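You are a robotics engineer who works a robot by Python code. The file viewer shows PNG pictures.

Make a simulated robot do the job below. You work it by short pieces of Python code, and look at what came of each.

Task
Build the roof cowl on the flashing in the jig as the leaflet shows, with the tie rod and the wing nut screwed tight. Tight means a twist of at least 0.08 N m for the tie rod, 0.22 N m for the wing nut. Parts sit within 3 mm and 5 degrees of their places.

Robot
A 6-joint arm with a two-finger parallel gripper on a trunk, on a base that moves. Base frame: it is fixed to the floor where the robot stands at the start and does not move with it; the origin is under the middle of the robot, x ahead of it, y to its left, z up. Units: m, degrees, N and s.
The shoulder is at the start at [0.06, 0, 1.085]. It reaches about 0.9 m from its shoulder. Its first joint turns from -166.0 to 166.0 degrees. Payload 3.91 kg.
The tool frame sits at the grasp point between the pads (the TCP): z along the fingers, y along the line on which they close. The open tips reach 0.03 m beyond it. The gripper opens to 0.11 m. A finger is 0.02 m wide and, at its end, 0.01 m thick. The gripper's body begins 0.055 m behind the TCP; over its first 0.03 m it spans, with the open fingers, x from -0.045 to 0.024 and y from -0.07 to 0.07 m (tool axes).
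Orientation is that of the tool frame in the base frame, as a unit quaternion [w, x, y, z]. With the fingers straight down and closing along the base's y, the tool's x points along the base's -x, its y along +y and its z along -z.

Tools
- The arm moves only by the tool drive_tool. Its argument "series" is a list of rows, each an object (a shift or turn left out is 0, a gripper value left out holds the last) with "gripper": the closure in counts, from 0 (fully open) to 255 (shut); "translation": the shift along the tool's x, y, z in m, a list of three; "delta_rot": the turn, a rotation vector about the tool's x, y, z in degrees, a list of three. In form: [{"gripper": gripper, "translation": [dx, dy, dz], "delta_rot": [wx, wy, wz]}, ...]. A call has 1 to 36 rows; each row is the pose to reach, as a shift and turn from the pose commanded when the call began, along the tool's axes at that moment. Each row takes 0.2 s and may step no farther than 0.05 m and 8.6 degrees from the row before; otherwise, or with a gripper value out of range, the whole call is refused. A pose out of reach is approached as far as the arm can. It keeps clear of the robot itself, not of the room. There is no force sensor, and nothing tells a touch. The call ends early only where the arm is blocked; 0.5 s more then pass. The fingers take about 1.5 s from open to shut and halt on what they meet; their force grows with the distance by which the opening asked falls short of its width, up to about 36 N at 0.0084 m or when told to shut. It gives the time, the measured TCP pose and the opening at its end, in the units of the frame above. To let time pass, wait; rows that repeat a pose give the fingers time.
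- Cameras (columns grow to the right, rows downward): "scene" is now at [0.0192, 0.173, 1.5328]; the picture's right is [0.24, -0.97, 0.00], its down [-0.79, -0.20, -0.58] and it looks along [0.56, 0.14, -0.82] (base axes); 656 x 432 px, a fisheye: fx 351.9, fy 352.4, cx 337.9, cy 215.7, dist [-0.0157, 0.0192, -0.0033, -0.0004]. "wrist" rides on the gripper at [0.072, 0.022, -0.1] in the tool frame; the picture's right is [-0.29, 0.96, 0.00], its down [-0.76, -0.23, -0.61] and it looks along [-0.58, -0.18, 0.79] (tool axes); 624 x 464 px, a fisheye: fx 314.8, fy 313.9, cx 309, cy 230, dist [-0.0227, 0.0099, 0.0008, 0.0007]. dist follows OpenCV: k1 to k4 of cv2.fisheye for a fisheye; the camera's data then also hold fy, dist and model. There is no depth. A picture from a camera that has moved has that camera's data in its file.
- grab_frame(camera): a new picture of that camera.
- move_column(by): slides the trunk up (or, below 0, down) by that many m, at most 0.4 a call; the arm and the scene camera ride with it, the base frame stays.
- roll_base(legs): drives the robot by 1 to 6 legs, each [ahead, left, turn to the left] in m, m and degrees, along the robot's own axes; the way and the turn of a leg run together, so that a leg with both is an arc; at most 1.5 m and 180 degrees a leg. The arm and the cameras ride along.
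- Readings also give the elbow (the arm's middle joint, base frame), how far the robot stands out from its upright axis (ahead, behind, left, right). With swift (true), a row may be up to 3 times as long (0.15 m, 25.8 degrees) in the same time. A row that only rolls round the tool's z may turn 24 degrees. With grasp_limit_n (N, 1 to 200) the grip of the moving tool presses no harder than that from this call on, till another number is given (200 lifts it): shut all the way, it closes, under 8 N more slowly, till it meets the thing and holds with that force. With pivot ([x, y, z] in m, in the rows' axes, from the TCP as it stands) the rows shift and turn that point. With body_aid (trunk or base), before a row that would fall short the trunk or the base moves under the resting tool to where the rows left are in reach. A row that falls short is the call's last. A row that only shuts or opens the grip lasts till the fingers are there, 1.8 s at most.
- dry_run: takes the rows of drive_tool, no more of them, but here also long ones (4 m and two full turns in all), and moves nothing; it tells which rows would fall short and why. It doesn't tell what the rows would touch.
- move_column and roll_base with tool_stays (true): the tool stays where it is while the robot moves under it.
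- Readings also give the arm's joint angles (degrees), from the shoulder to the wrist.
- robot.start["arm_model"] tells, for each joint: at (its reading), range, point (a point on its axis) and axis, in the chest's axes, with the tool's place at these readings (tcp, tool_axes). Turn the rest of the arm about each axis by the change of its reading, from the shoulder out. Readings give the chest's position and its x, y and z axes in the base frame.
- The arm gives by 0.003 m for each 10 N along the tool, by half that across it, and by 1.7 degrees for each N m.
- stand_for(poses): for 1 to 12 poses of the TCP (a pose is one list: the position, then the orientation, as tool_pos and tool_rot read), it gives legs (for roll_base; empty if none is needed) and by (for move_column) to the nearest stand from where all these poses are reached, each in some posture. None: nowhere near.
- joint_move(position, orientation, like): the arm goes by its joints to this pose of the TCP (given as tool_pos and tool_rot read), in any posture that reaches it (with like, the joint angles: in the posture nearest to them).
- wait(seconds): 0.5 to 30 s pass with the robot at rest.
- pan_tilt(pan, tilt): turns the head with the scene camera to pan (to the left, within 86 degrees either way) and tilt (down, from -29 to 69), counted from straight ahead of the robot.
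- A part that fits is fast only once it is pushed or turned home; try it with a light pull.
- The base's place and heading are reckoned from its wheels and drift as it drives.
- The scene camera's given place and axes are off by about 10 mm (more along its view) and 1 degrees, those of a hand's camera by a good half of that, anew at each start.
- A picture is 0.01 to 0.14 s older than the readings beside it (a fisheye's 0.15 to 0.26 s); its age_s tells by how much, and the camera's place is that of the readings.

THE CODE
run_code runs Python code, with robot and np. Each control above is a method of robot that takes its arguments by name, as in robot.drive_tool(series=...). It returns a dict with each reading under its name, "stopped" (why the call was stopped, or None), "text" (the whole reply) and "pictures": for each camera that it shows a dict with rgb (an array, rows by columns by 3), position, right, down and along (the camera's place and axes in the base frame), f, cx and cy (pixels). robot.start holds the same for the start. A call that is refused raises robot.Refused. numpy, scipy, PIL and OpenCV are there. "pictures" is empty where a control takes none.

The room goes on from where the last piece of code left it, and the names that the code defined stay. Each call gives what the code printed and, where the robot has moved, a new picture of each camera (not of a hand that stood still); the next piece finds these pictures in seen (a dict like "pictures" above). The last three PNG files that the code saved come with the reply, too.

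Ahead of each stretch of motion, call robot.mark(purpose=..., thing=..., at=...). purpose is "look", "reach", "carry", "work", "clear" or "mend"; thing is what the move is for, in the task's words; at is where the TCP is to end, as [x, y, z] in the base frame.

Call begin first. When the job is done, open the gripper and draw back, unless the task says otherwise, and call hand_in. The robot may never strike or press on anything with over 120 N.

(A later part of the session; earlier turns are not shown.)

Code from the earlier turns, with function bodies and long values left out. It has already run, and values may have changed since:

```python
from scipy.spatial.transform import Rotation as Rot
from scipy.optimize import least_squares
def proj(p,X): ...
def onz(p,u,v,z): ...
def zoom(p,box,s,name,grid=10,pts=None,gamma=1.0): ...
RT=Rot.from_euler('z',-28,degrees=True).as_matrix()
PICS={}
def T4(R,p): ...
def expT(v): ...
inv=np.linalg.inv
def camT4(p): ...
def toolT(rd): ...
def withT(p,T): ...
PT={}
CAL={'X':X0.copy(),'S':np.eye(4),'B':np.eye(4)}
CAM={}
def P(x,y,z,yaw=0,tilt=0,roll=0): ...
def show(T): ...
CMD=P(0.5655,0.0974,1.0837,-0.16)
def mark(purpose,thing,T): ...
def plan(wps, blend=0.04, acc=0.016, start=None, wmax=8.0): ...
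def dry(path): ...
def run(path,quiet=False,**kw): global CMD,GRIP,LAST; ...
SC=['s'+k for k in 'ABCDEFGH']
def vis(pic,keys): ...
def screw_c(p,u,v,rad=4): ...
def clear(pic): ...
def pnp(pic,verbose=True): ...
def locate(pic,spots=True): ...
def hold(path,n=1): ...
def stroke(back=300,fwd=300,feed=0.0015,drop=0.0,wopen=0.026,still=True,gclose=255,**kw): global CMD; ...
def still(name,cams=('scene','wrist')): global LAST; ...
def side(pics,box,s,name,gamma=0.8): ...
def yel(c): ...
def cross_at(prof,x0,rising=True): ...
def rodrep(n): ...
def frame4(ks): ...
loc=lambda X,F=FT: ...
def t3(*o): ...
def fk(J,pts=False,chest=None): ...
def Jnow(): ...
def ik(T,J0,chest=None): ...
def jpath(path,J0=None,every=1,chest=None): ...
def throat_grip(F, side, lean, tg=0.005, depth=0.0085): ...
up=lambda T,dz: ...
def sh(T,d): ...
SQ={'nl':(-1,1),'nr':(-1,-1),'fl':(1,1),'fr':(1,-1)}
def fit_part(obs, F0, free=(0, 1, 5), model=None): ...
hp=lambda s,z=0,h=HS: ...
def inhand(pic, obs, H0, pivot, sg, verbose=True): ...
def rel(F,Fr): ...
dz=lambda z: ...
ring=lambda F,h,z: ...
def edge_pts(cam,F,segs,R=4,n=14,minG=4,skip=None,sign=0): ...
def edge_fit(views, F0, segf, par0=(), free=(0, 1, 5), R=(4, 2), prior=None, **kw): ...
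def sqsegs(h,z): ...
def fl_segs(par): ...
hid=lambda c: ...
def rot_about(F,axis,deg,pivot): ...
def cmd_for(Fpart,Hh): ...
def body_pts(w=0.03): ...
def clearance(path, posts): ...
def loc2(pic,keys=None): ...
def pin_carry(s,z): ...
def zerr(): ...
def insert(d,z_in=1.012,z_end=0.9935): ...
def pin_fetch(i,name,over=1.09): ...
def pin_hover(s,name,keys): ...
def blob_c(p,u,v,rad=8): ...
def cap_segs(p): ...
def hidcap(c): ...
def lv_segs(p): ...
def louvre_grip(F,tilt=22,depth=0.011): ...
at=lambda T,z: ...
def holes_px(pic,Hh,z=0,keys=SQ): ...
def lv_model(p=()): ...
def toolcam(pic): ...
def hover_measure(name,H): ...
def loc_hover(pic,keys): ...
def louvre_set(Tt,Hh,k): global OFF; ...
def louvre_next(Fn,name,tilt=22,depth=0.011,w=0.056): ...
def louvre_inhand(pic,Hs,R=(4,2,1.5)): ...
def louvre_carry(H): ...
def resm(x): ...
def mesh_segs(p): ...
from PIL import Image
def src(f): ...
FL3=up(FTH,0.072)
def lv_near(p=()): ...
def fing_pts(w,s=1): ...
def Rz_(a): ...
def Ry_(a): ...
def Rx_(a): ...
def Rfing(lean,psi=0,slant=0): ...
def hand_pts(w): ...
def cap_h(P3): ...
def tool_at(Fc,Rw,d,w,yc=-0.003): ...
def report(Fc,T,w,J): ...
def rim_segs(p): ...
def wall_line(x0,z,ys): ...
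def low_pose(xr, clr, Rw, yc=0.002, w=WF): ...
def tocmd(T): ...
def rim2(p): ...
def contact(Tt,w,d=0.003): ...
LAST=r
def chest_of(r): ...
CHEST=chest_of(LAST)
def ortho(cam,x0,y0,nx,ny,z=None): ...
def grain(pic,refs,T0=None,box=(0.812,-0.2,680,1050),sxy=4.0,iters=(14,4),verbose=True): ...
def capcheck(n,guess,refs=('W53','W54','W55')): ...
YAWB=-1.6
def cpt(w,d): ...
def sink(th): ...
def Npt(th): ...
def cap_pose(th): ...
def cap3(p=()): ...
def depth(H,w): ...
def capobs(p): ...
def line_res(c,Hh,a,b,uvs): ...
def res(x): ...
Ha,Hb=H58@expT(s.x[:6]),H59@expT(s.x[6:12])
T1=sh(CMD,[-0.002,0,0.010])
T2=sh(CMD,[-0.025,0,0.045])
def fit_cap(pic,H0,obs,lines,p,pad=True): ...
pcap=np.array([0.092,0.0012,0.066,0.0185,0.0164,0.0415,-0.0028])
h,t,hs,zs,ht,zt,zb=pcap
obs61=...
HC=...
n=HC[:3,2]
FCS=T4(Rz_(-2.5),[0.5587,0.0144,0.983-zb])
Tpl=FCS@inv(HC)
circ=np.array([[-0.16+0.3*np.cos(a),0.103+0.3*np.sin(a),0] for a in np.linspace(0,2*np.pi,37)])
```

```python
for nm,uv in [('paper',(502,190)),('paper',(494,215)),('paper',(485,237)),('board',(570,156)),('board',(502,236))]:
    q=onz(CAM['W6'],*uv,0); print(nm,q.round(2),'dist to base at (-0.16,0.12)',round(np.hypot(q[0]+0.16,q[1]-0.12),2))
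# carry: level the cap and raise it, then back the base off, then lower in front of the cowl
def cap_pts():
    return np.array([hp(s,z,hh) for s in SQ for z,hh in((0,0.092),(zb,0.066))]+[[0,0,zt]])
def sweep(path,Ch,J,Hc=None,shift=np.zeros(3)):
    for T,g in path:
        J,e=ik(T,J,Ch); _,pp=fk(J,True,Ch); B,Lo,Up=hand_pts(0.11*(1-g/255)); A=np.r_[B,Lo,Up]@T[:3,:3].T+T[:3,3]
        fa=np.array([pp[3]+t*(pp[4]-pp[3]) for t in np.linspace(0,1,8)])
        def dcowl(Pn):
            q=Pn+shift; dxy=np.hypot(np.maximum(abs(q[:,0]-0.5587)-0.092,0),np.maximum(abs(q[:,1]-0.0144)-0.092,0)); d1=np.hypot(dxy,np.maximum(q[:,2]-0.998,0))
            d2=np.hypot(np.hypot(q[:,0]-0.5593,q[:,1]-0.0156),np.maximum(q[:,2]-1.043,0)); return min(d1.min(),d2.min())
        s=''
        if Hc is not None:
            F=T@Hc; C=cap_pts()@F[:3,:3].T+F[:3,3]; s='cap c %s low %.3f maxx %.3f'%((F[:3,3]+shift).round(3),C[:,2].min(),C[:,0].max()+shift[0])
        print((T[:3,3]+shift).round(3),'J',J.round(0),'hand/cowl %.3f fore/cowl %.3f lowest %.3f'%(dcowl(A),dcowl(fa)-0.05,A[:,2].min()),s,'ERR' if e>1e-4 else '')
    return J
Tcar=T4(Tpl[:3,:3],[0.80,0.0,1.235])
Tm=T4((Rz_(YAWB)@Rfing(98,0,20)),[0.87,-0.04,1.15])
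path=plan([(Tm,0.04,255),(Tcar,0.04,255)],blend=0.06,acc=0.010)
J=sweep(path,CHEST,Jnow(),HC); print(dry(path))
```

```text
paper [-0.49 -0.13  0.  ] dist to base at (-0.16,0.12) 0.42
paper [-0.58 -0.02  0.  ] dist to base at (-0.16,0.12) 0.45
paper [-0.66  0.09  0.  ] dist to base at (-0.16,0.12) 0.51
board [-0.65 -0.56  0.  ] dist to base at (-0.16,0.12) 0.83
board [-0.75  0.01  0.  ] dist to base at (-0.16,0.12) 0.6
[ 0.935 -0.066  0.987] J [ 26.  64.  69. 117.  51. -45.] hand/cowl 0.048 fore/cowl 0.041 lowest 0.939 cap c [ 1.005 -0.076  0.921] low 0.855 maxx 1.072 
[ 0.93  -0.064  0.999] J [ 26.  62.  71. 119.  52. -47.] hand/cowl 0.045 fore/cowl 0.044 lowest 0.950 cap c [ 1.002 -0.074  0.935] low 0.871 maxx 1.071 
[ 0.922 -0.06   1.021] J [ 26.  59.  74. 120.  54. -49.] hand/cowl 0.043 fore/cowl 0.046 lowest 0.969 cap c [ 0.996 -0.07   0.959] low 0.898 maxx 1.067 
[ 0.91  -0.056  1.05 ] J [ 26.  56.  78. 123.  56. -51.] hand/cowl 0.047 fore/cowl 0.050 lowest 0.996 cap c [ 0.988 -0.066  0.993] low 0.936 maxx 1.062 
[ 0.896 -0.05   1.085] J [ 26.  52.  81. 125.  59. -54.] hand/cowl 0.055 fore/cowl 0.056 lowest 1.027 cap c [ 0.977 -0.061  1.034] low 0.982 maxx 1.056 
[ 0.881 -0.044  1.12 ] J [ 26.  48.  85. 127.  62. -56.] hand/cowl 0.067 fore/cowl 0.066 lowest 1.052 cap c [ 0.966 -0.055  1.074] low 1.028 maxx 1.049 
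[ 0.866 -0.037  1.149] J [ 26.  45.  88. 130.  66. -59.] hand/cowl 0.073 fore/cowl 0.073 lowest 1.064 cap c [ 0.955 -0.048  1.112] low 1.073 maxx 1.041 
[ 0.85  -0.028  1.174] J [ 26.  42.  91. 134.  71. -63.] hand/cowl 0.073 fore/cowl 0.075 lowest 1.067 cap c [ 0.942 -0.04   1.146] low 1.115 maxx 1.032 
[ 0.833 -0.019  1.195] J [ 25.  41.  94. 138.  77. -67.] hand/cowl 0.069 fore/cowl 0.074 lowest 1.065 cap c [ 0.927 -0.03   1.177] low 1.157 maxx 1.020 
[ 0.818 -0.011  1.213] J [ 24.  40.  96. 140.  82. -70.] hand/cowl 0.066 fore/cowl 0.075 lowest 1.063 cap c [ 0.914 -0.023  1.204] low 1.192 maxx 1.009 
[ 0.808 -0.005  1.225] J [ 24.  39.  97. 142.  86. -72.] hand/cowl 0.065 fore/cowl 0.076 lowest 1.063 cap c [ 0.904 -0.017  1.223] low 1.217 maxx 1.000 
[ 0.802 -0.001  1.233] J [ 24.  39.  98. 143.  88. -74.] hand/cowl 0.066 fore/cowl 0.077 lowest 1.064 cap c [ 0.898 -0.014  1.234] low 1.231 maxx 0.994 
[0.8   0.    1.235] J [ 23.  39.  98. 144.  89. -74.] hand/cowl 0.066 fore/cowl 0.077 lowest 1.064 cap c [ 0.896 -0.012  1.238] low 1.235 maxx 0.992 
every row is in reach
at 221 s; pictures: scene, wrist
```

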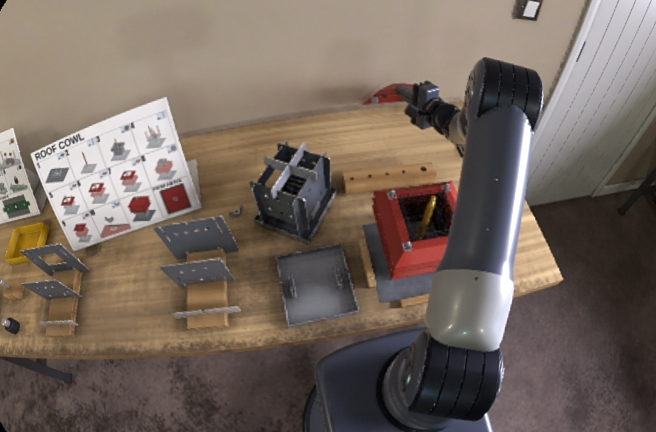

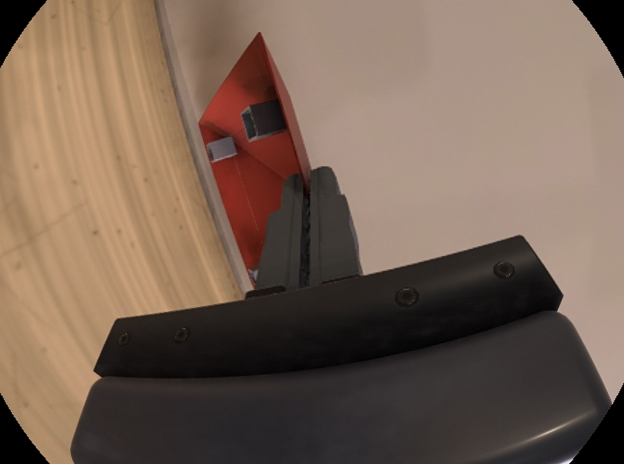

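```python
Tcar=T4(Tpl[:3,:3],[0.823,0.007,1.265])
Tm=T4((Rz_(YAWB)@Rfing(94,0,20)),[0.905,-0.055,1.17])
path=plan([(Tm,0.04,255),(Tcar,0.04,255)],blend=0.07,acc=0.010)
J=sweep(path,CHEST,Jnow(),HC)
run(path)
Tb4=toolT(LAST); Cb4=chest_of(LAST)
r=robot.roll_base(legs=[[-0.36,0.02,0]]); LAST=r; print(r['text'])
still('62')
print(show(toolT(LAST)))
Image.fromarray(PICS['S62']['rgb']).resize((1312,864),Image.LANCZOS).save('s.png')
```

```text
[ 0.936 -0.066  0.987] J [ 26.  64.  69. 117.  51. -45.] hand/cowl 0.049 fore/cowl 0.042 lowest 0.939 cap c [ 1.006 -0.076  0.921] low 0.855 maxx 1.073 
[ 0.934 -0.065  1.   ] J [ 26.  62.  70. 118.  51. -45.] hand/cowl 0.050 fore/cowl 0.047 lowest 0.951 cap c [ 1.005 -0.075  0.935] low 0.871 maxx 1.073 
[ 0.93  -0.064  1.022] J [ 26.  60.  72. 118.  52. -46.] hand/cowl 0.054 fore/cowl 0.055 lowest 0.972 cap c [ 1.003 -0.074  0.96 ] low 0.897 maxx 1.073 
[ 0.925 -0.062  1.053] J [ 26.  57.  74. 119.  53. -46.] hand/cowl 0.063 fore/cowl 0.067 lowest 1.001 cap c [ 1.001 -0.072  0.994] low 0.934 maxx 1.073 
[ 0.919 -0.06   1.09 ] J [ 26.  53.  75. 120.  54. -46.] hand/cowl 0.078 fore/cowl 0.083 lowest 1.035 cap c [ 0.997 -0.07   1.035] low 0.979 maxx 1.073 
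[ 0.911 -0.057  1.127] J [ 26.  49.  77. 122.  55. -47.] hand/cowl 0.095 fore/cowl 0.099 lowest 1.068 cap c [ 0.993 -0.067  1.076] low 1.024 maxx 1.072 
[ 0.902 -0.051  1.158] J [ 26.  46.  79. 124.  58. -49.] hand/cowl 0.105 fore/cowl 0.109 lowest 1.090 cap c [ 0.987 -0.062  1.113] low 1.067 maxx 1.069 
[ 0.889 -0.042  1.185] J [ 25.  43.  82. 128.  61. -53.] hand/cowl 0.109 fore/cowl 0.113 lowest 1.100 cap c [ 0.977 -0.053  1.148] low 1.109 maxx 1.064 
[ 0.873 -0.031  1.207] J [ 25.  41.  85. 133.  66. -58.] hand/cowl 0.105 fore/cowl 0.111 lowest 1.099 cap c [ 0.965 -0.042  1.18 ] low 1.150 maxx 1.055 
[ 0.856 -0.018  1.227] J [ 24.  40.  89. 138.  72. -64.] hand/cowl 0.099 fore/cowl 0.107 lowest 1.096 cap c [ 0.95  -0.029  1.21 ] low 1.190 maxx 1.043 
[ 0.841 -0.007  1.244] J [ 23.  38.  91. 141.  77. -67.] hand/cowl 0.096 fore/cowl 0.107 lowest 1.094 cap c [ 0.937 -0.019  1.235] low 1.224 maxx 1.032 
[0.831 0.001 1.256] J [ 22.  38.  92. 143.  80. -70.] hand/cowl 0.096 fore/cowl 0.107 lowest 1.094 cap c [ 0.927 -0.011  1.254] low 1.247 maxx 1.023 
[0.825 0.005 1.263] J [ 21.  37.  93. 144.  82. -71.] hand/cowl 0.096 fore/cowl 0.107 lowest 1.094 cap c [ 0.921 -0.007  1.265] low 1.261 maxx 1.017 
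[0.823 0.007 1.265] J [ 21.  37.  93. 145.  83. -72.] hand/cowl 0.096 fore/cowl 0.107 lowest 1.094 cap c [ 0.919 -0.005  1.268] low 1.265 maxx 1.015 
t 224.5 rows 14 cmd [0.823 0.007 1.265] ypr [-75.9   10.98 123.17] err mm [-2.5  0.7  0.8] deg [ 0.02 -0.05  0.31] w 0.0015 J [21.6, 36.4, 0.0, 93.7, 144.4, 83.0, -71.2] trunk 0.065 
t: 227.0
tool_pos: [0.3963, 0.248, 1.2673]
tool_rot: [0.393, 0.114, 0.467, 0.784]
grip_width: 0.0015
joint angles: [21.5, 36.4, 0.0, 93.6, 144.4, 82.8, -71.1]
elbow: [0.0472, 0.0894, 1.3963]
trunk travel left (down, up): [-0.525, 0.065]
robot x, y, heading: [-0.1981, 0.0354, 28.2]
stands out: [0.654, 0.296, 0.296, 0.296]
chest position: [-0.1964, 0.0371, 1.0855]
chest axes: [[0.8815, 0.4722, -0.0009], [-0.4722, 0.8815, -0.0001], [0.0007, 0.0005, 1.0]]
head pan, tilt: [-10.0, 56.1]
cam-read err mm [-358.2   24.4    1.3] [ 0.04 -0.02  0.5 ]
[0.4663 0.0329 1.2672] ypr [-75.37  10.85 123.21]
at 228 s; pictures: scene, wrist, s.png
```

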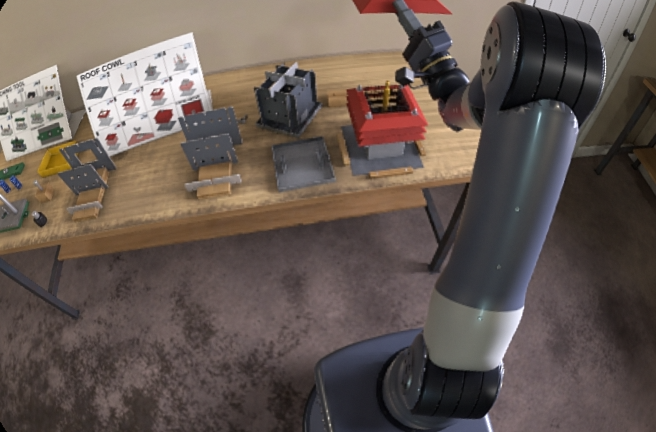

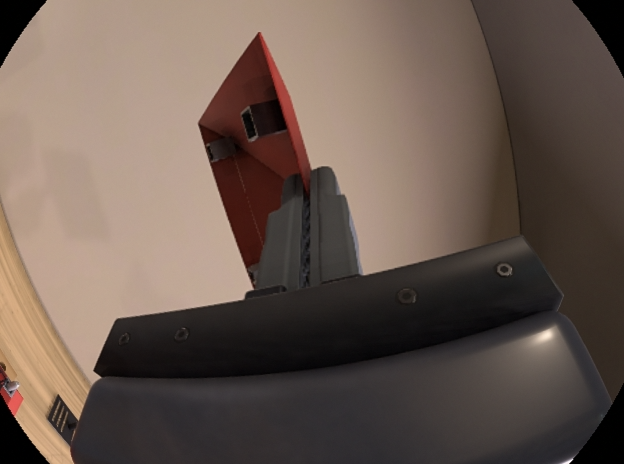

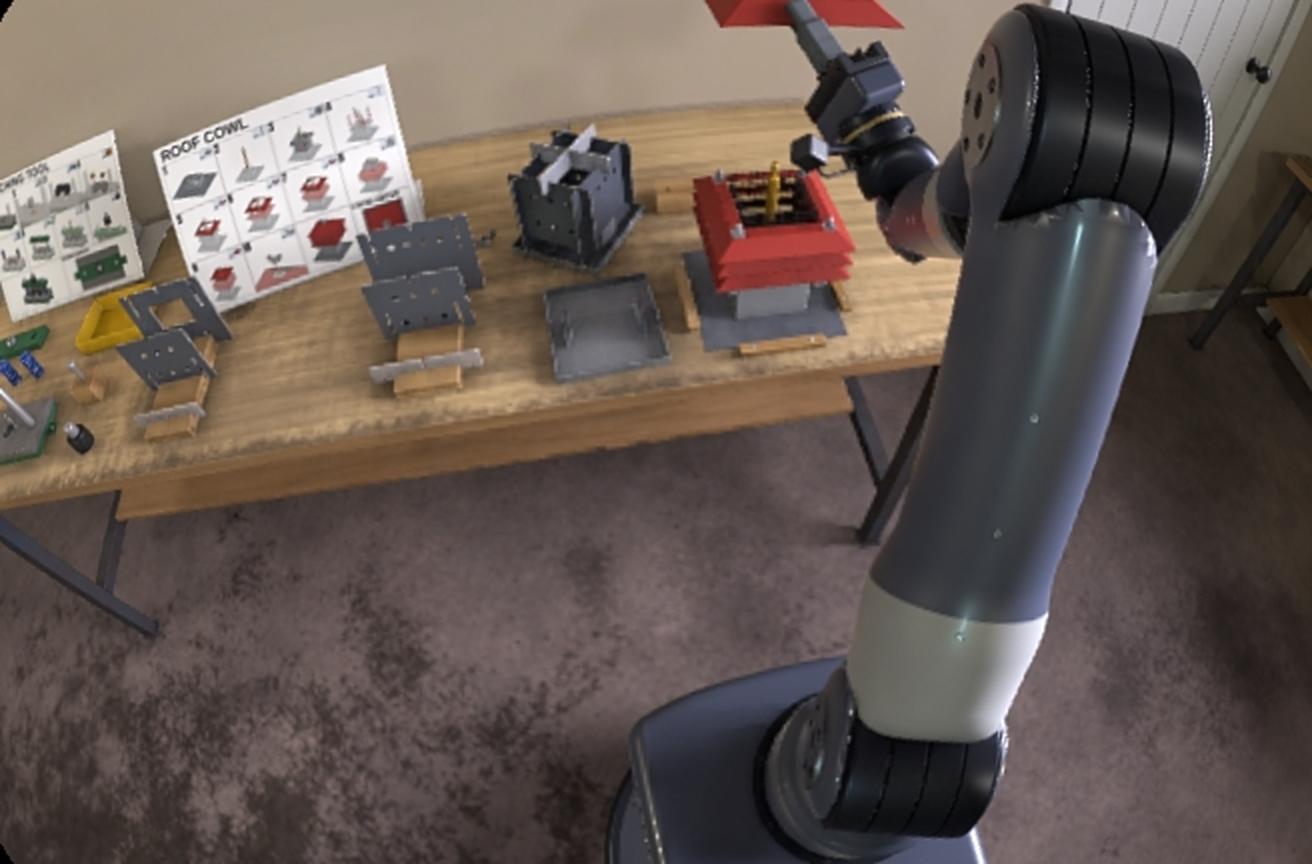

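```python
def base_T(x,y,hd): return T4(RT@Rz_(hd),RT@np.array([x,y,0]))
Db=base_T(-0.1981,0.0354,28.2)@inv(base_T(0.1281,0.185,27.75))
CMD=Db@CMD; CHEST=Db@CHEST; print(show(CMD),CHEST.round(4),chest_of(LAST).round(4),show(fk(Jnow())))
PICS['W62']['cmd']=CMD.copy()
cs62=withT(PICS['S62'],Db@T4(np.eye(3),[0.032,-0.0005,0])@camT4(CAM['S2']))
pts=np.array(ring(FL3,0.058,0.013)+ring(FL3,0.088,-0.0182)+[[0.5593,0.0156,1.043]]+[PT[k] for k in SC])
print((proj(cs62,pts)-proj(CAM['S62'],pts)).round(1))
zoom(PICS['S62'],(330,70,440,190),8,'a.png',grid=10,pts=proj(cs62,pts),gamma=0.7)
zoom(PICS['W62'],(175,15,365,305),4,'b.png',grid=10,gamma=0.5)
```

```text
[0.4655 0.0329 1.265 ] ypr [-75.45  10.98 123.17] [[ 1.     -0.0057  0.     -0.1582]
 [ 0.0057  1.      0.      0.1241]
 [ 0.      0.      1.      1.085 ]
 [ 0.      0.      0.      1.    ]] [[ 1.     -0.0031  0.001  -0.1559]
 [ 0.0031  1.      0.0001  0.125 ]
 [-0.001  -0.0001  1.      1.0855]
 [ 0.      0.      0.      1.    ]] [0.4624 0.0325 1.2673] ypr [-75.14  10.93 123.21]
[[ 0.1 -0.6]
 [-0.  -0.5]
 [ 0.2 -0.4]
 [ 0.1 -0.3]
 [ 0.1 -0.7]
 [-0.1 -0.5]
 [ 0.3 -0.4]
 [ 0.1 -0.3]
 [ 0.1 -0.4]
 [-0.  -0.5]
 [ 0.  -0.6]
 [ 0.1 -0.6]
 [ 0.2 -0.5]
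 [ 0.2 -0.4]
 [ 0.2 -0.3]
 [-0.  -0.4]
 [ 0.1 -0.3]]
at 228 s; pictures: a.png, b.png
```

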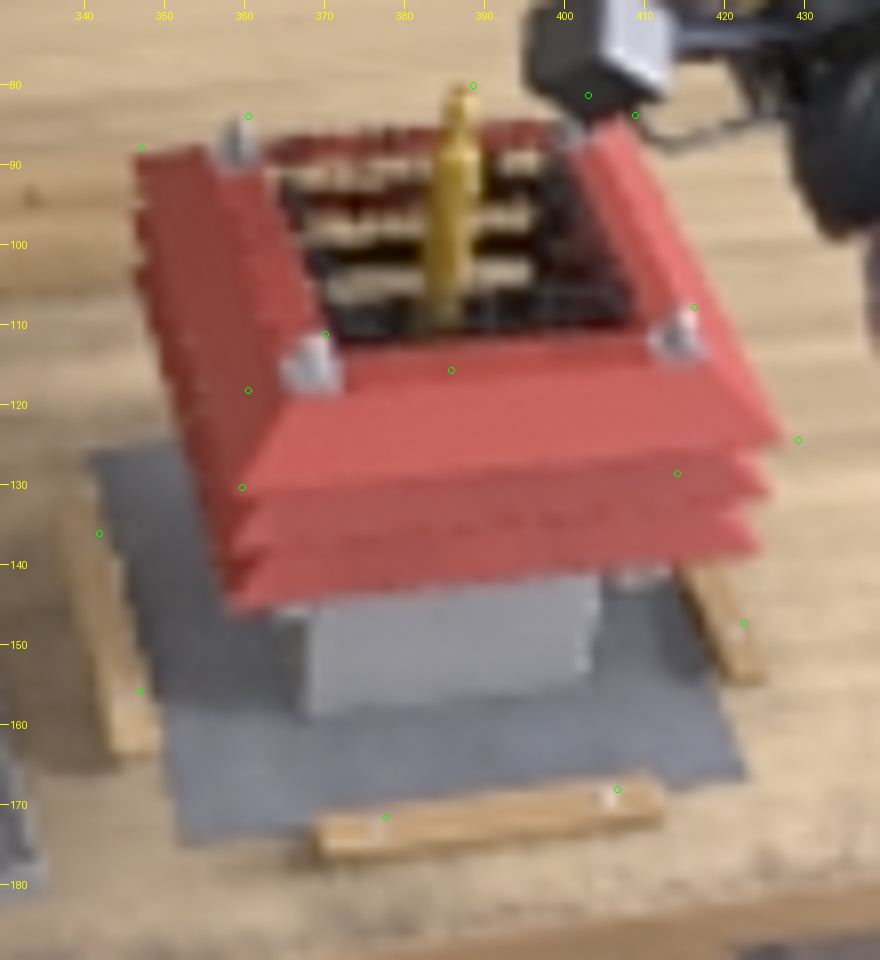

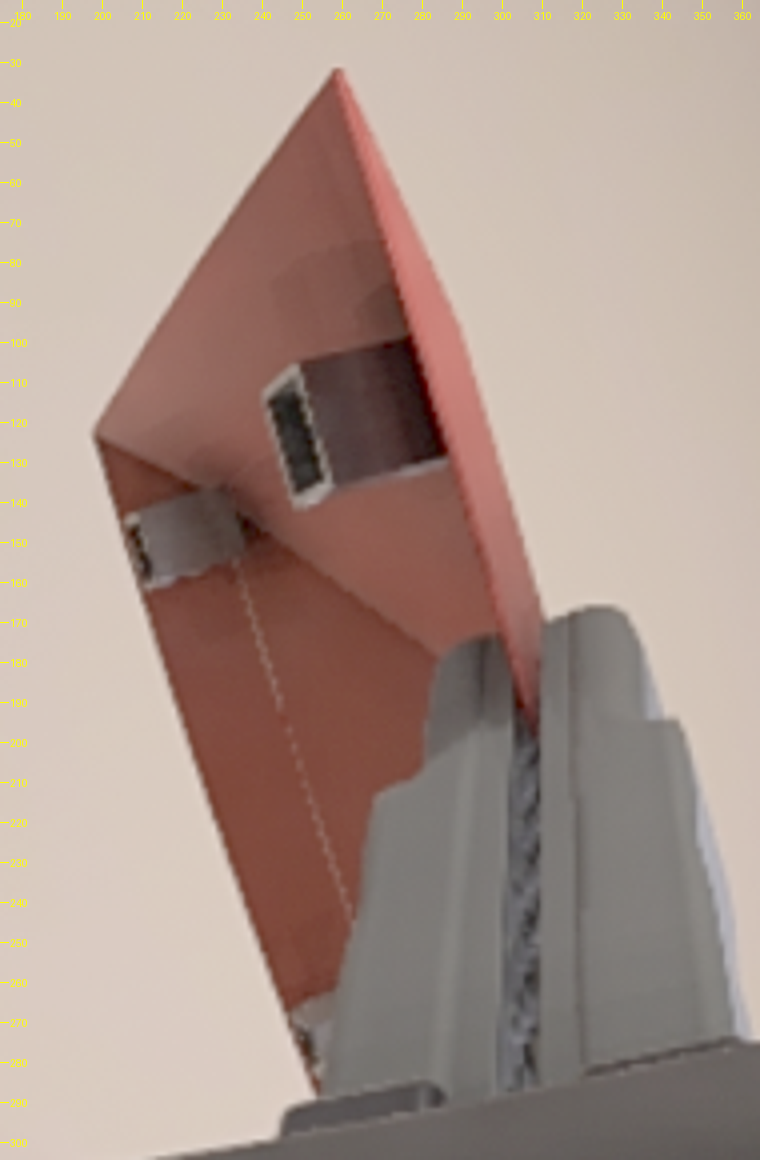

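```python
FCS=T4(Rz_(-2.5),[0.5587-0.0025,0.0144+0.003,0.983-zb]); Tpl=FCS@inv(HC)
Th1=sh(Tpl,[0,0,0.040])
path=plan([(sh(Tpl,[0,0,0.09]),0.035,255),(Th1,0.018,255)],blend=0.02,acc=0.008)
print(dry(path)); run(path)
still('63')
Image.fromarray(PICS['W63']['rgb']).resize((1248,928),Image.LANCZOS).save('w.png')
zoom(PICS['S63'],(330,50,460,190),7,'a.png',grid=10,gamma=0.7)
```

```text
every row is in reach
t 230.6 rows 13 cmd [0.4602 0.0298 1.0225] ypr [-75.9   10.98 123.17] err mm [-0.4 -1.   0.7] deg [0.02 0.   0.13] w 0.0015 J [22.1, 69.9, 0.0, 88.8, 143.1, 106.3, -88.1] trunk 0.065 
cam-read err mm [ 0.4 -0.8  1.5] [ 0.08 -0.03 -0.13]
at 231 s; pictures: scene, wrist, w.png, a.png
```

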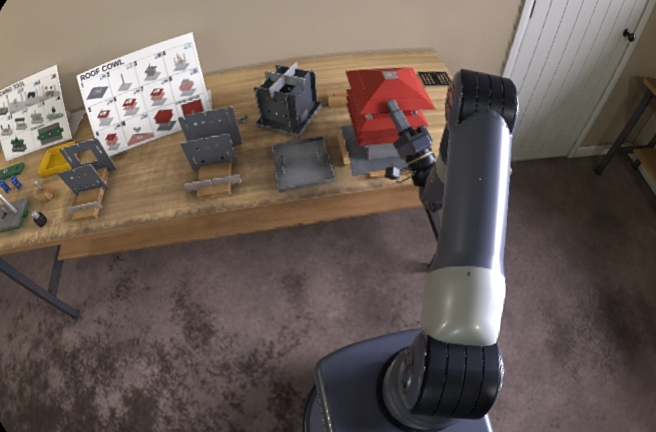

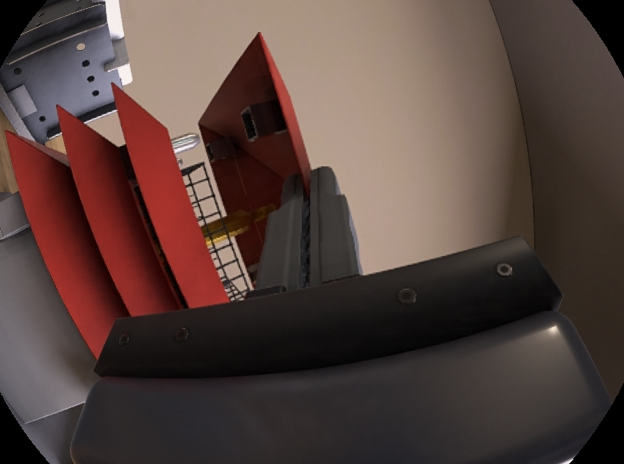

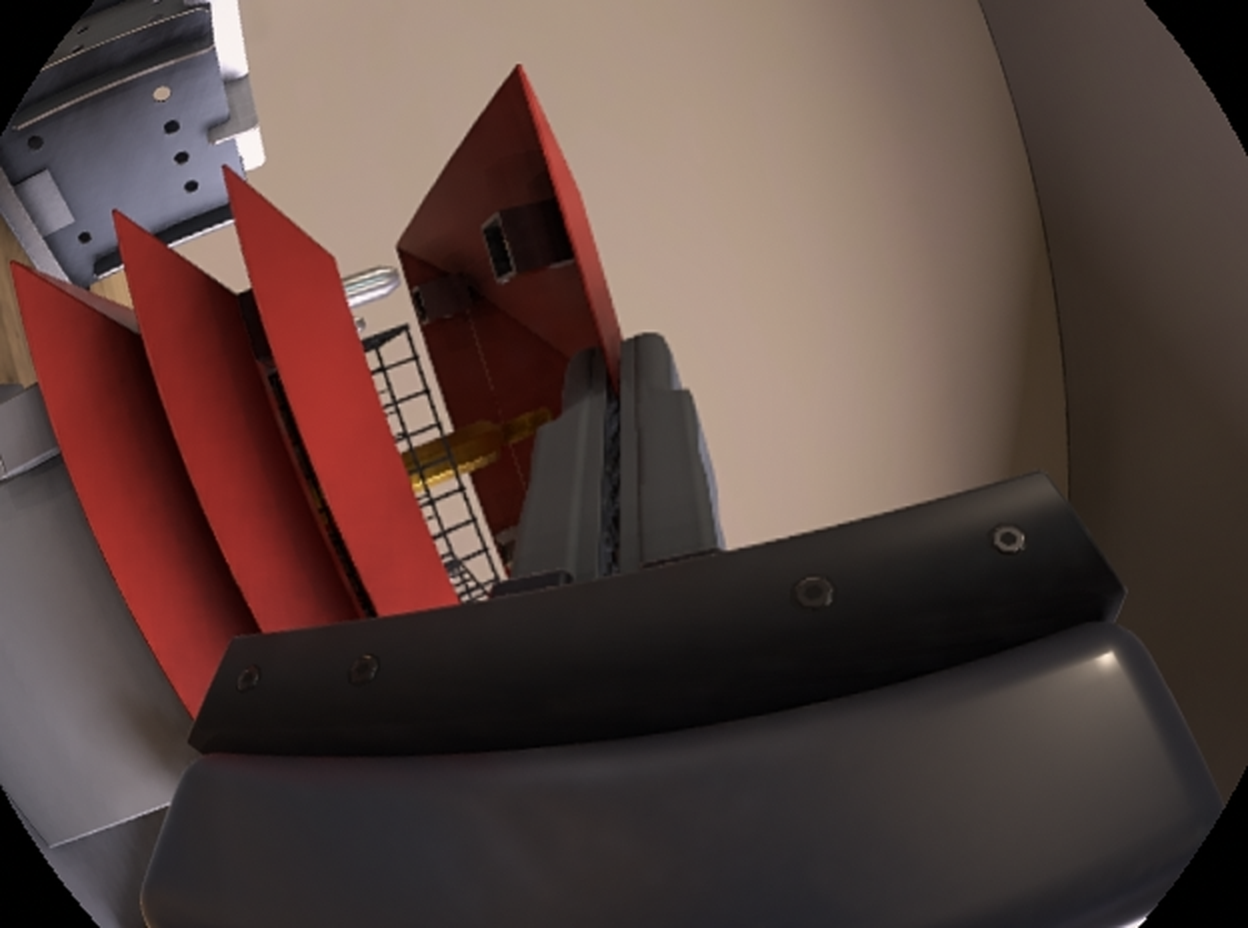

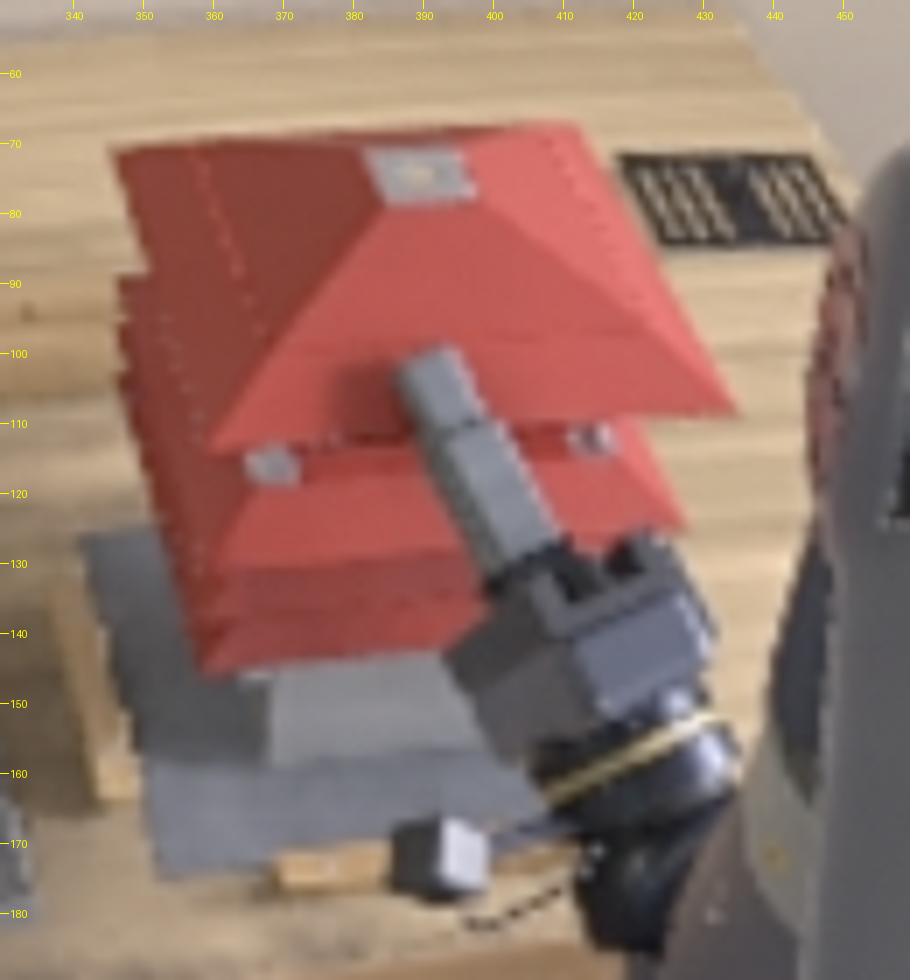

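```python
T63=PICS['W63']['tool']; c=CAM['W63']; FLr=sh(FL3,[-0.0025,0.003,0])
pts=ring(FLr,0.058,0.0133)+ring(FLr,0.066,0)+[np.array([0.5593-0.0025,0.0156+0.003,1.043])]
for k in range(3): pts+=ring(up(FLr,-0.024*k),0.088,-0.0182)
uv=proj(c,np.array(pts))
zoom(PICS['W63'],(155,90,295,250),7,'a.png',grid=5,pts=uv,gamma=0.45)
zoom(PICS['W63'],(0,70,180,230),6,'b.png',grid=10,pts=uv,gamma=0.7)
zoom(PICS['W62'],(190,85,300,175),10,'c.png',grid=5,gamma=0.45)
```

```text
at 231 s; pictures: a.png, b.png, c.png
```

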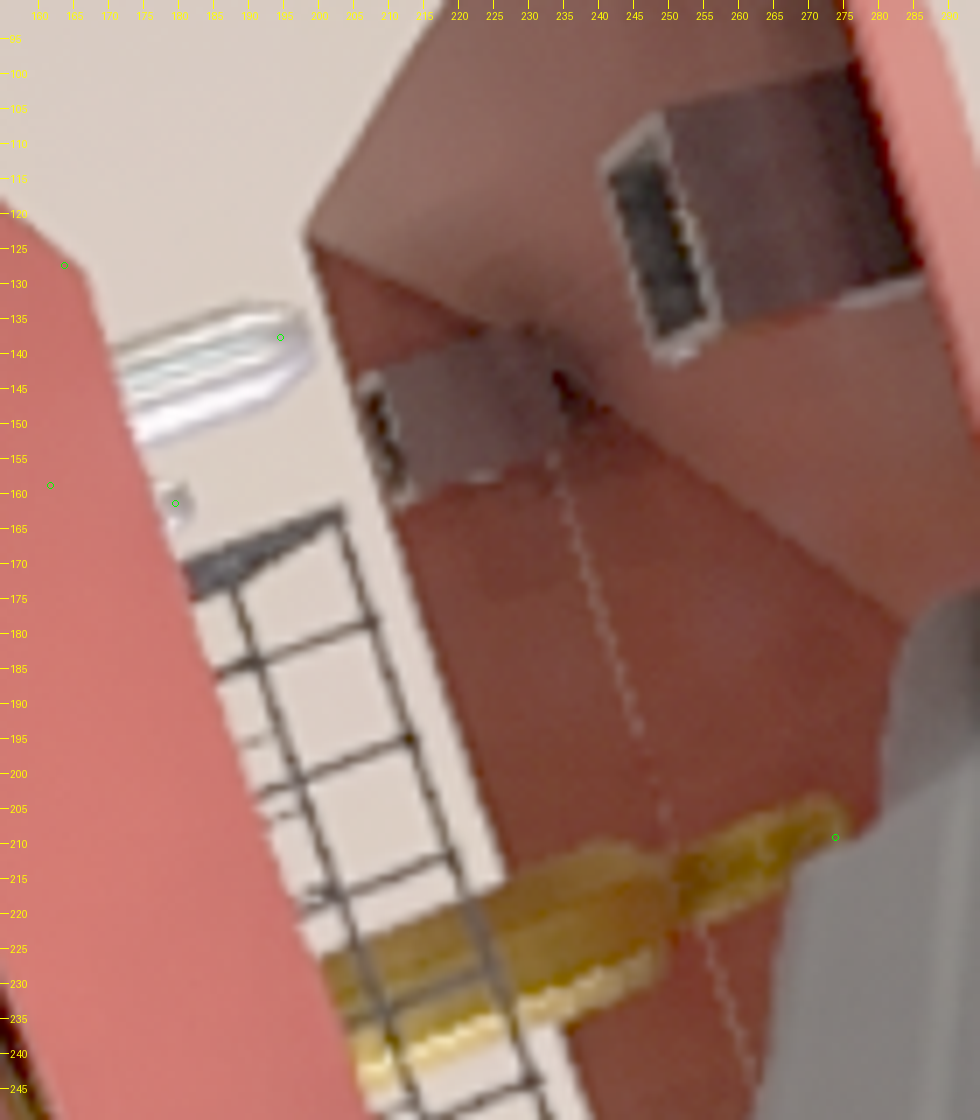

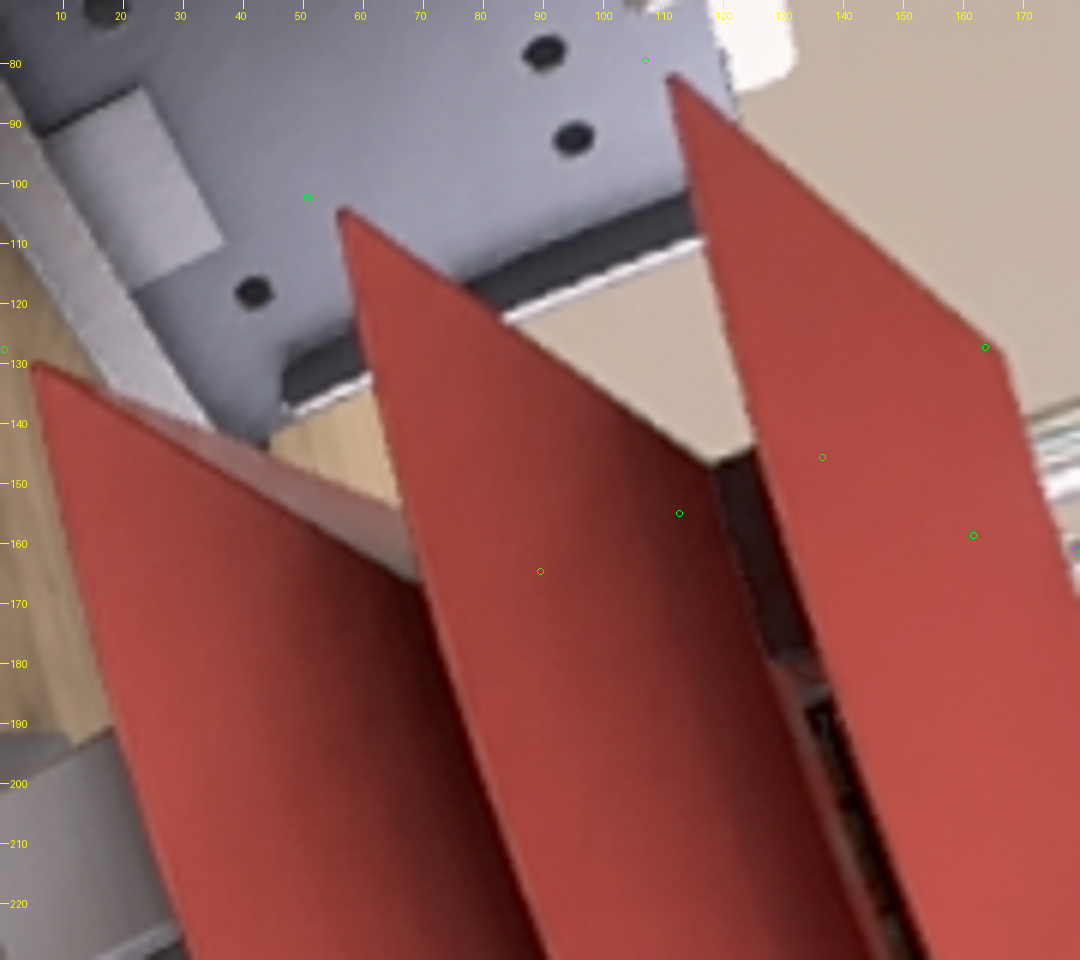

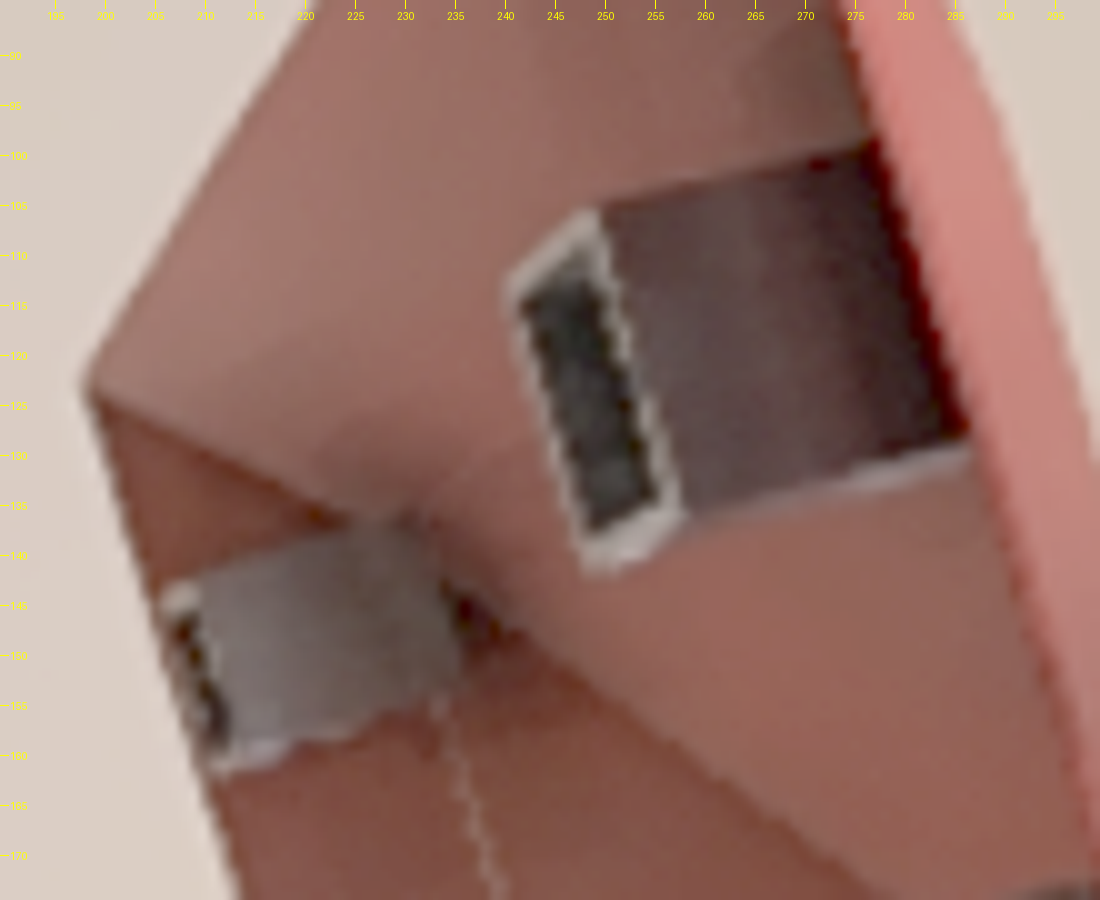

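```python
def jointfit(wpic,spic,spic_cowl,wobs_cowl,Hcap0,Fcowl0,capobs_,showres=True):
    Tt=PICS[wpic]['tool']; cw=withT(PICS[wpic],Tt@CAL['X']); S0=camT4(cs62)
    q0=np.array([0.092,0.0012,0.0185,0.0164,0.0415,-0.0028, 0.088,-0.0187,0.0133,0.060, 0,0,0,0,0,0, 0.0006,0.0012])
    sq=np.array([0.0003,0.0003,0.001,0.0005,0.0012,0.0005, 0.0004,0.0006,0.001,0.001]+[0.0006]*6+[0.0006,0.0006])
    def parts(x):
        Fk=Tt@Hcap0@expT(x[:6]); Fw=Fcowl0@expT(x[6:12]); Sc=S0@expT(x[12:18]); return Fk,Fw,Sc,x[18:]+q0
    def segs(q):
        h,t,zs,ht,zt,zb,hl,zl,zp,zr=q[:10]; L=[np.r_[q[10+2*k:12+2*k],-0.024*k] for k in range(3)]; hs=0.066; A=np.array
        capW=[([-h,h,0],[h,h,0]),([h,h,0],[h,-0.03,0]),([-h,h,t],[-hs,hs,zs]),([-hs,hs,zs],[-hs,0.035,zs]),([-hs,hs,zb],[-hs,hs,0.008])]
        capS=[([-h,h,0],[-h,0.035,0]),([-h,-0.03,0],[-h,-h,0]),([h,h,0],[0.04,h,0]),([h,h,t],[h,0.04,t]),([h,-0.04,t],[h,-h,t]),([h,-h,t],[-h,-h,t])]+sqsegs(ht,zt)+[([-h,h,t],[-hs,hs,zs]),([-hs,hs,zs],[-ht,ht,zt])]
        cowW=[(A([-hl,hl,zl-0.0005])+L[k],A([-hl,0.0,zl-0.0005])+L[k]) for k in range(3)]+[(A([-hl,hl,zl+0.0005])+L[0],A([-hs,hs,0])+L[0]),(A([-hl,hl,zl+0.0005])+L[1],A([-hs,hs,0])+L[1]),(A([-hs,hs,0])+L[0],A([-hs,-0.03,0])+L[0])]
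        cowS=[(A([-hl,hl,zl-0.0005])+L[k],A([-hl,-hl,zl-0.0005])+L[k]) for k in (0,2)]+[(A([-hl,-hl,zl+0.0005])+L[0],A([0.05,-hl,zl+0.0005])+L[0]),(A([-hl,hl,zl])+L[0],A([-hs,hs,0])+L[0]),(A([-hs,0.045,0])+L[0],A([-hs,-0.045,0])+L[0]),(A([-0.05,0.045,0])+L[0],A([-0.05,-0.045,0])+L[0]),(A([hl,hl,zl-0.0005])+L[2],A([-hl,hl,zl-0.0005])+L[2]),(A([hs,0.045,0])+L[0],A([hs,-0.04,0])+L[0])]
        return [('w',0,s) for s in capW]+[('s',0,s) for s in capS]+[('w',1,s) for s in cowW]+[('s2',1,s) for s in cowS]
    def pres(x):
        Fk,Fw,Sc,q=parts(x); h,t,zs,ht,zt,zb,hl,zl,zp,zr=q[:10]; r=[]
        Lk={'corner':[-h,h,t/2],'seam':[-0.066,0.066,zs],'far':[h,h,0],'s_no':[-0.066,0.066,zb],'s_fo':[-0.05,0.066,zb],'s_ni':[-0.066,0.05,zb],'s_fi':[-0.05,0.05,zb],'f_no':[0.05,0.066,zb],'f_fi':[0.066,0.05,zb],'s_c':[-0.058,0.058,zb],'f_c':[0.058,0.058,zb]}
        Lw={'pin_nl':[-0.058,0.058,zp],'pin_fl':[0.058,0.058,zp],'rod':[q[16],q[17],zr],'seam':[-0.066+q[10],0.066+q[11],0]}
        for k in range(3): Lw['c%d'%k]=[-hl+q[10+2*k],hl+q[11+2*k],zl-0.024*k]
        for F,Ld,ob in((Fk,Lk,capobs_),(Fw,Lw,wobs_cowl)):
            for k,(u,v,s) in ob.items(): r.append((proj(cw,[(F@np.r_[Ld[k],1])[:3]])[0]-[u,v])/s)
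        r.append([(inv(Tt)@Fk@[-h+0.01,0.01,0.0006+0.01*0.66,1])[1]/0.0007])
        r.append(x[18:]/sq); r.append(x[6:12]/np.r_[0.005,0.005,0.002,np.radians([0.25,0.25,0.6])]); r.append(x[12:18]/np.r_[[0.005]*3,np.radians([0.2]*3)])
        return np.concatenate(r)
    x=least_squares(pres,np.zeros(36),x_scale=1e-3,loss='soft_l1').x
    for Rr in (3,2,1.5):
        Fk,Fw,Sc,q=parts(x); cams={'w':cw,'s':withT(PICS[spic],Sc),'s2':withT(PICS[spic_cowl],Sc)}; D=[]
        for j,(cm,o,s) in enumerate(segs(q)):
            e=edge_pts(cams[cm],(Fk,Fw)[o],[s],R=Rr,n=12)
            if len(e)>3:
                a,b=np.array(s[0],float),np.array(s[1],float); D.append((j,np.array([(m-a)@(b-a)/((b-a)@(b-a)) for m,_,_ in e]),np.array([p for _,p,_ in e]),np.array([n for _,_,n in e])))
        def eres(x):
            Fk,Fw,Sc,q=parts(x); S=segs(q); cs_=withT(PICS[spic],Sc); out=[]
            for j,t,p,n in D:
                cm,o,s=S[j]; a,b=np.array(s[0],float),np.array(s[1],float); F=(Fk,Fw)[o]
                out.append(((proj(cw if cm=='w' else cs_,(a+t[:,None]*(b-a))@F[:3,:3].T+F[:3,3])-p)*n).sum(1))
            return out
        s=least_squares(lambda x:np.r_[pres(x),np.concatenate(eres(x))/0.6],x,x_scale=1e-3,loss='soft_l1'); x=s.x
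    Fk,Fw,Sc,q=parts(x)
    if showres:
        print('points',pres(x)[:2*(len(capobs_)+len(wobs_cowl))+1].round(1)); print('lines',[(j,round(float(np.median(e)),2)) for (j,_,_,_),e in zip(D,eres(x))]); print('q mm',(q*1e3).round(1))
    relf=lambda x:(lambda P_:np.r_[(inv(P_[1])@P_[0]@[0,0,P_[3][5],1])[:3]*1e3,Rot.from_matrix((inv(P_[1])@P_[0])[:3,:3]).as_euler('xyz',degrees=True)])(parts(x))
    Jr=np.array([(relf(x+1e-6*e)-relf(x))/1e-6 for e in np.eye(36)]).T; Cv=Jr@np.linalg.inv(s.jac.T@s.jac)@Jr.T
    print('sleeve plane centre rel. cowl mm, rpy',relf(x).round(2),'sd',np.sqrt(np.diag(Cv)).round(2)); print('cowl',Fw[:3,3].round(4),Rot.from_matrix(Fw[:3,:3]).as_euler('xyz',degrees=True).round(2))
    return Fk,Fw,Sc,q
cob={'corner':(258.8,31.7,0.6),'seam':(289,94,0.9),'far':(197.8,122.9,0.5),'s_no':(248.8,105.2,0.5),'s_fo':(240,112.8,0.5),'s_ni':(258,136.5,0.6),'s_fi':(248.5,142,0.6),'f_no':(208.7,142.2,0.6),'f_fi':(210.7,161.8,0.6),'s_c':(248.6,124.0,0.4),'f_c':(209.6,152.2,0.5)}
wob={'pin_nl':(198.3,137.8,0.6),'pin_fl':(181,161.3,0.5),'rod':(274.5,208.3,0.6),'seam':(166.3,128,0.6),'c0':(111,81.4,0.6),'c1':(56,103.8,0.6),'c2':(5,129.8,0.8)}
Fk,Fw,Sc,qq=jointfit('W63','S63','S62',wob,HC,FLr,cob)
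```

```text
points [ 0.1  0.5  0.6  2.2 -0.9 -0.8 -0.2 -0.5 -0.3 -0.   0.1  0.2 -0.1 -0.6  0.2 -0.5  0.9  0.4 -0.3  0.1  0.8  0.1 -0.5  0.3  0.3 -0.8 -0.1 -0.2  0.3  0.   0.4
  0.7  0.2  0.8  0.4 -0.2  0.6]
lines [(0, 0.06), (1, -0.02), (2, -0.02), (3, 0.02), (4, 0.04), (5, -0.03), (6, 0.05), (7, -0.01), (8, -0.02), (9, 0.14), (10, -0.18), (11, 0.03), (12, 0.01), (13, 0.05), (14, -0.04), (15, -0.08), (16, -0.18), (17, -0.04), (18, 0.08), (19, -0.0), (20, -0.05), (21, -0.0), (22, 0.15), (23, 0.23), (24, -0.11), (25, 0.09), (26, -0.19), (27, -0.22), (28, 0.12), (29, -0.05), (30, 0.09)]
q mm [ 91.8   1.2  18.9  16.6  40.9  -3.   87.8 -18.2  13.9  60.2   0.    0.2   0.6   0.4  -0.4  -0.1   0.6   1. ]
sleeve plane centre rel. cowl mm, rpy [-4.4  -1.31 38.38  0.66  0.02 -0.12] sd [0.64 0.27 0.27 0.17 0.19 0.21]
cowl [0.5589 0.0172 0.9844] [-0.23  0.15 -2.28]
at 231 s; pictures: none, as the robot has not moved
```

```python
def cap_cmd(Fk,Fw,hz,ox=0.0004,oy=0.0007):
    want=Fw@T4(np.eye(3),[ox,oy,hz-qq[5]]); return want@inv(Fk)@CMD
HCb=inv(T63)@Fk
Tn=cap_cmd(Fk,Fw,0.023); print(show(Tn),((Tn[:3,3]-CMD[:3,3])*1e3).round(1))
run(plan([(Tn,0.005,255)],acc=0.004))
still('64'); c=CAM['W64']; Fw0=Fw.copy()
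def cowl_marks(Fw,q): return np.array([(Fw@np.r_[m,1])[:3] for m in [[-0.058,0.058,q[8]],[0.058,0.058,q[8]],[q[16],q[17],q[9]],[-0.066+q[10],0.066+q[11],0]]+[[-q[6]+q[10+2*k],q[6]+q[11+2*k],q[7]-0.024*k] for k in range(3)]])
uv=proj(c,cowl_marks(Fw,qq)); print(uv.round(1))
zoom(PICS['W64'],(175,85,315,245),7,'a.png',grid=5,pts=uv,gamma=0.45)
zoom(PICS['W64'],(30,55,210,195),6,'b.png',grid=10,pts=uv,gamma=0.7)
zoom(PICS['S64'],(330,50,460,190),7,'c.png',grid=10,gamma=0.7)
```

```text
[0.465  0.0313 1.007 ] ypr [-75.74  11.61 123.  ] [  4.8   1.5 -15.5]
t 232.4 rows 5 cmd [0.465  0.0313 1.007 ] ypr [-75.74  11.61 123.  ] err mm [ 1.  -0.3  1.1] deg [ 0.22  0.16 -0.03] w 0.0015 J [21.7, 72.4, 0.0, 86.8, 143.0, 106.3, -88.9] trunk 0.065 
cam-read err mm [1.4 0.2 0.4] [ 0.14  0.07 -0.16]
[[232.3 130.9]
 [200.5 156.5]
 [297.7 204.9]
 [202.2 119.3]
 [150.4  68.3]
 [ 90.1  88.9]
 [ 33.1 113.7]]
at 233 s; pictures: scene, wrist, a.png, b.png, c.png
```

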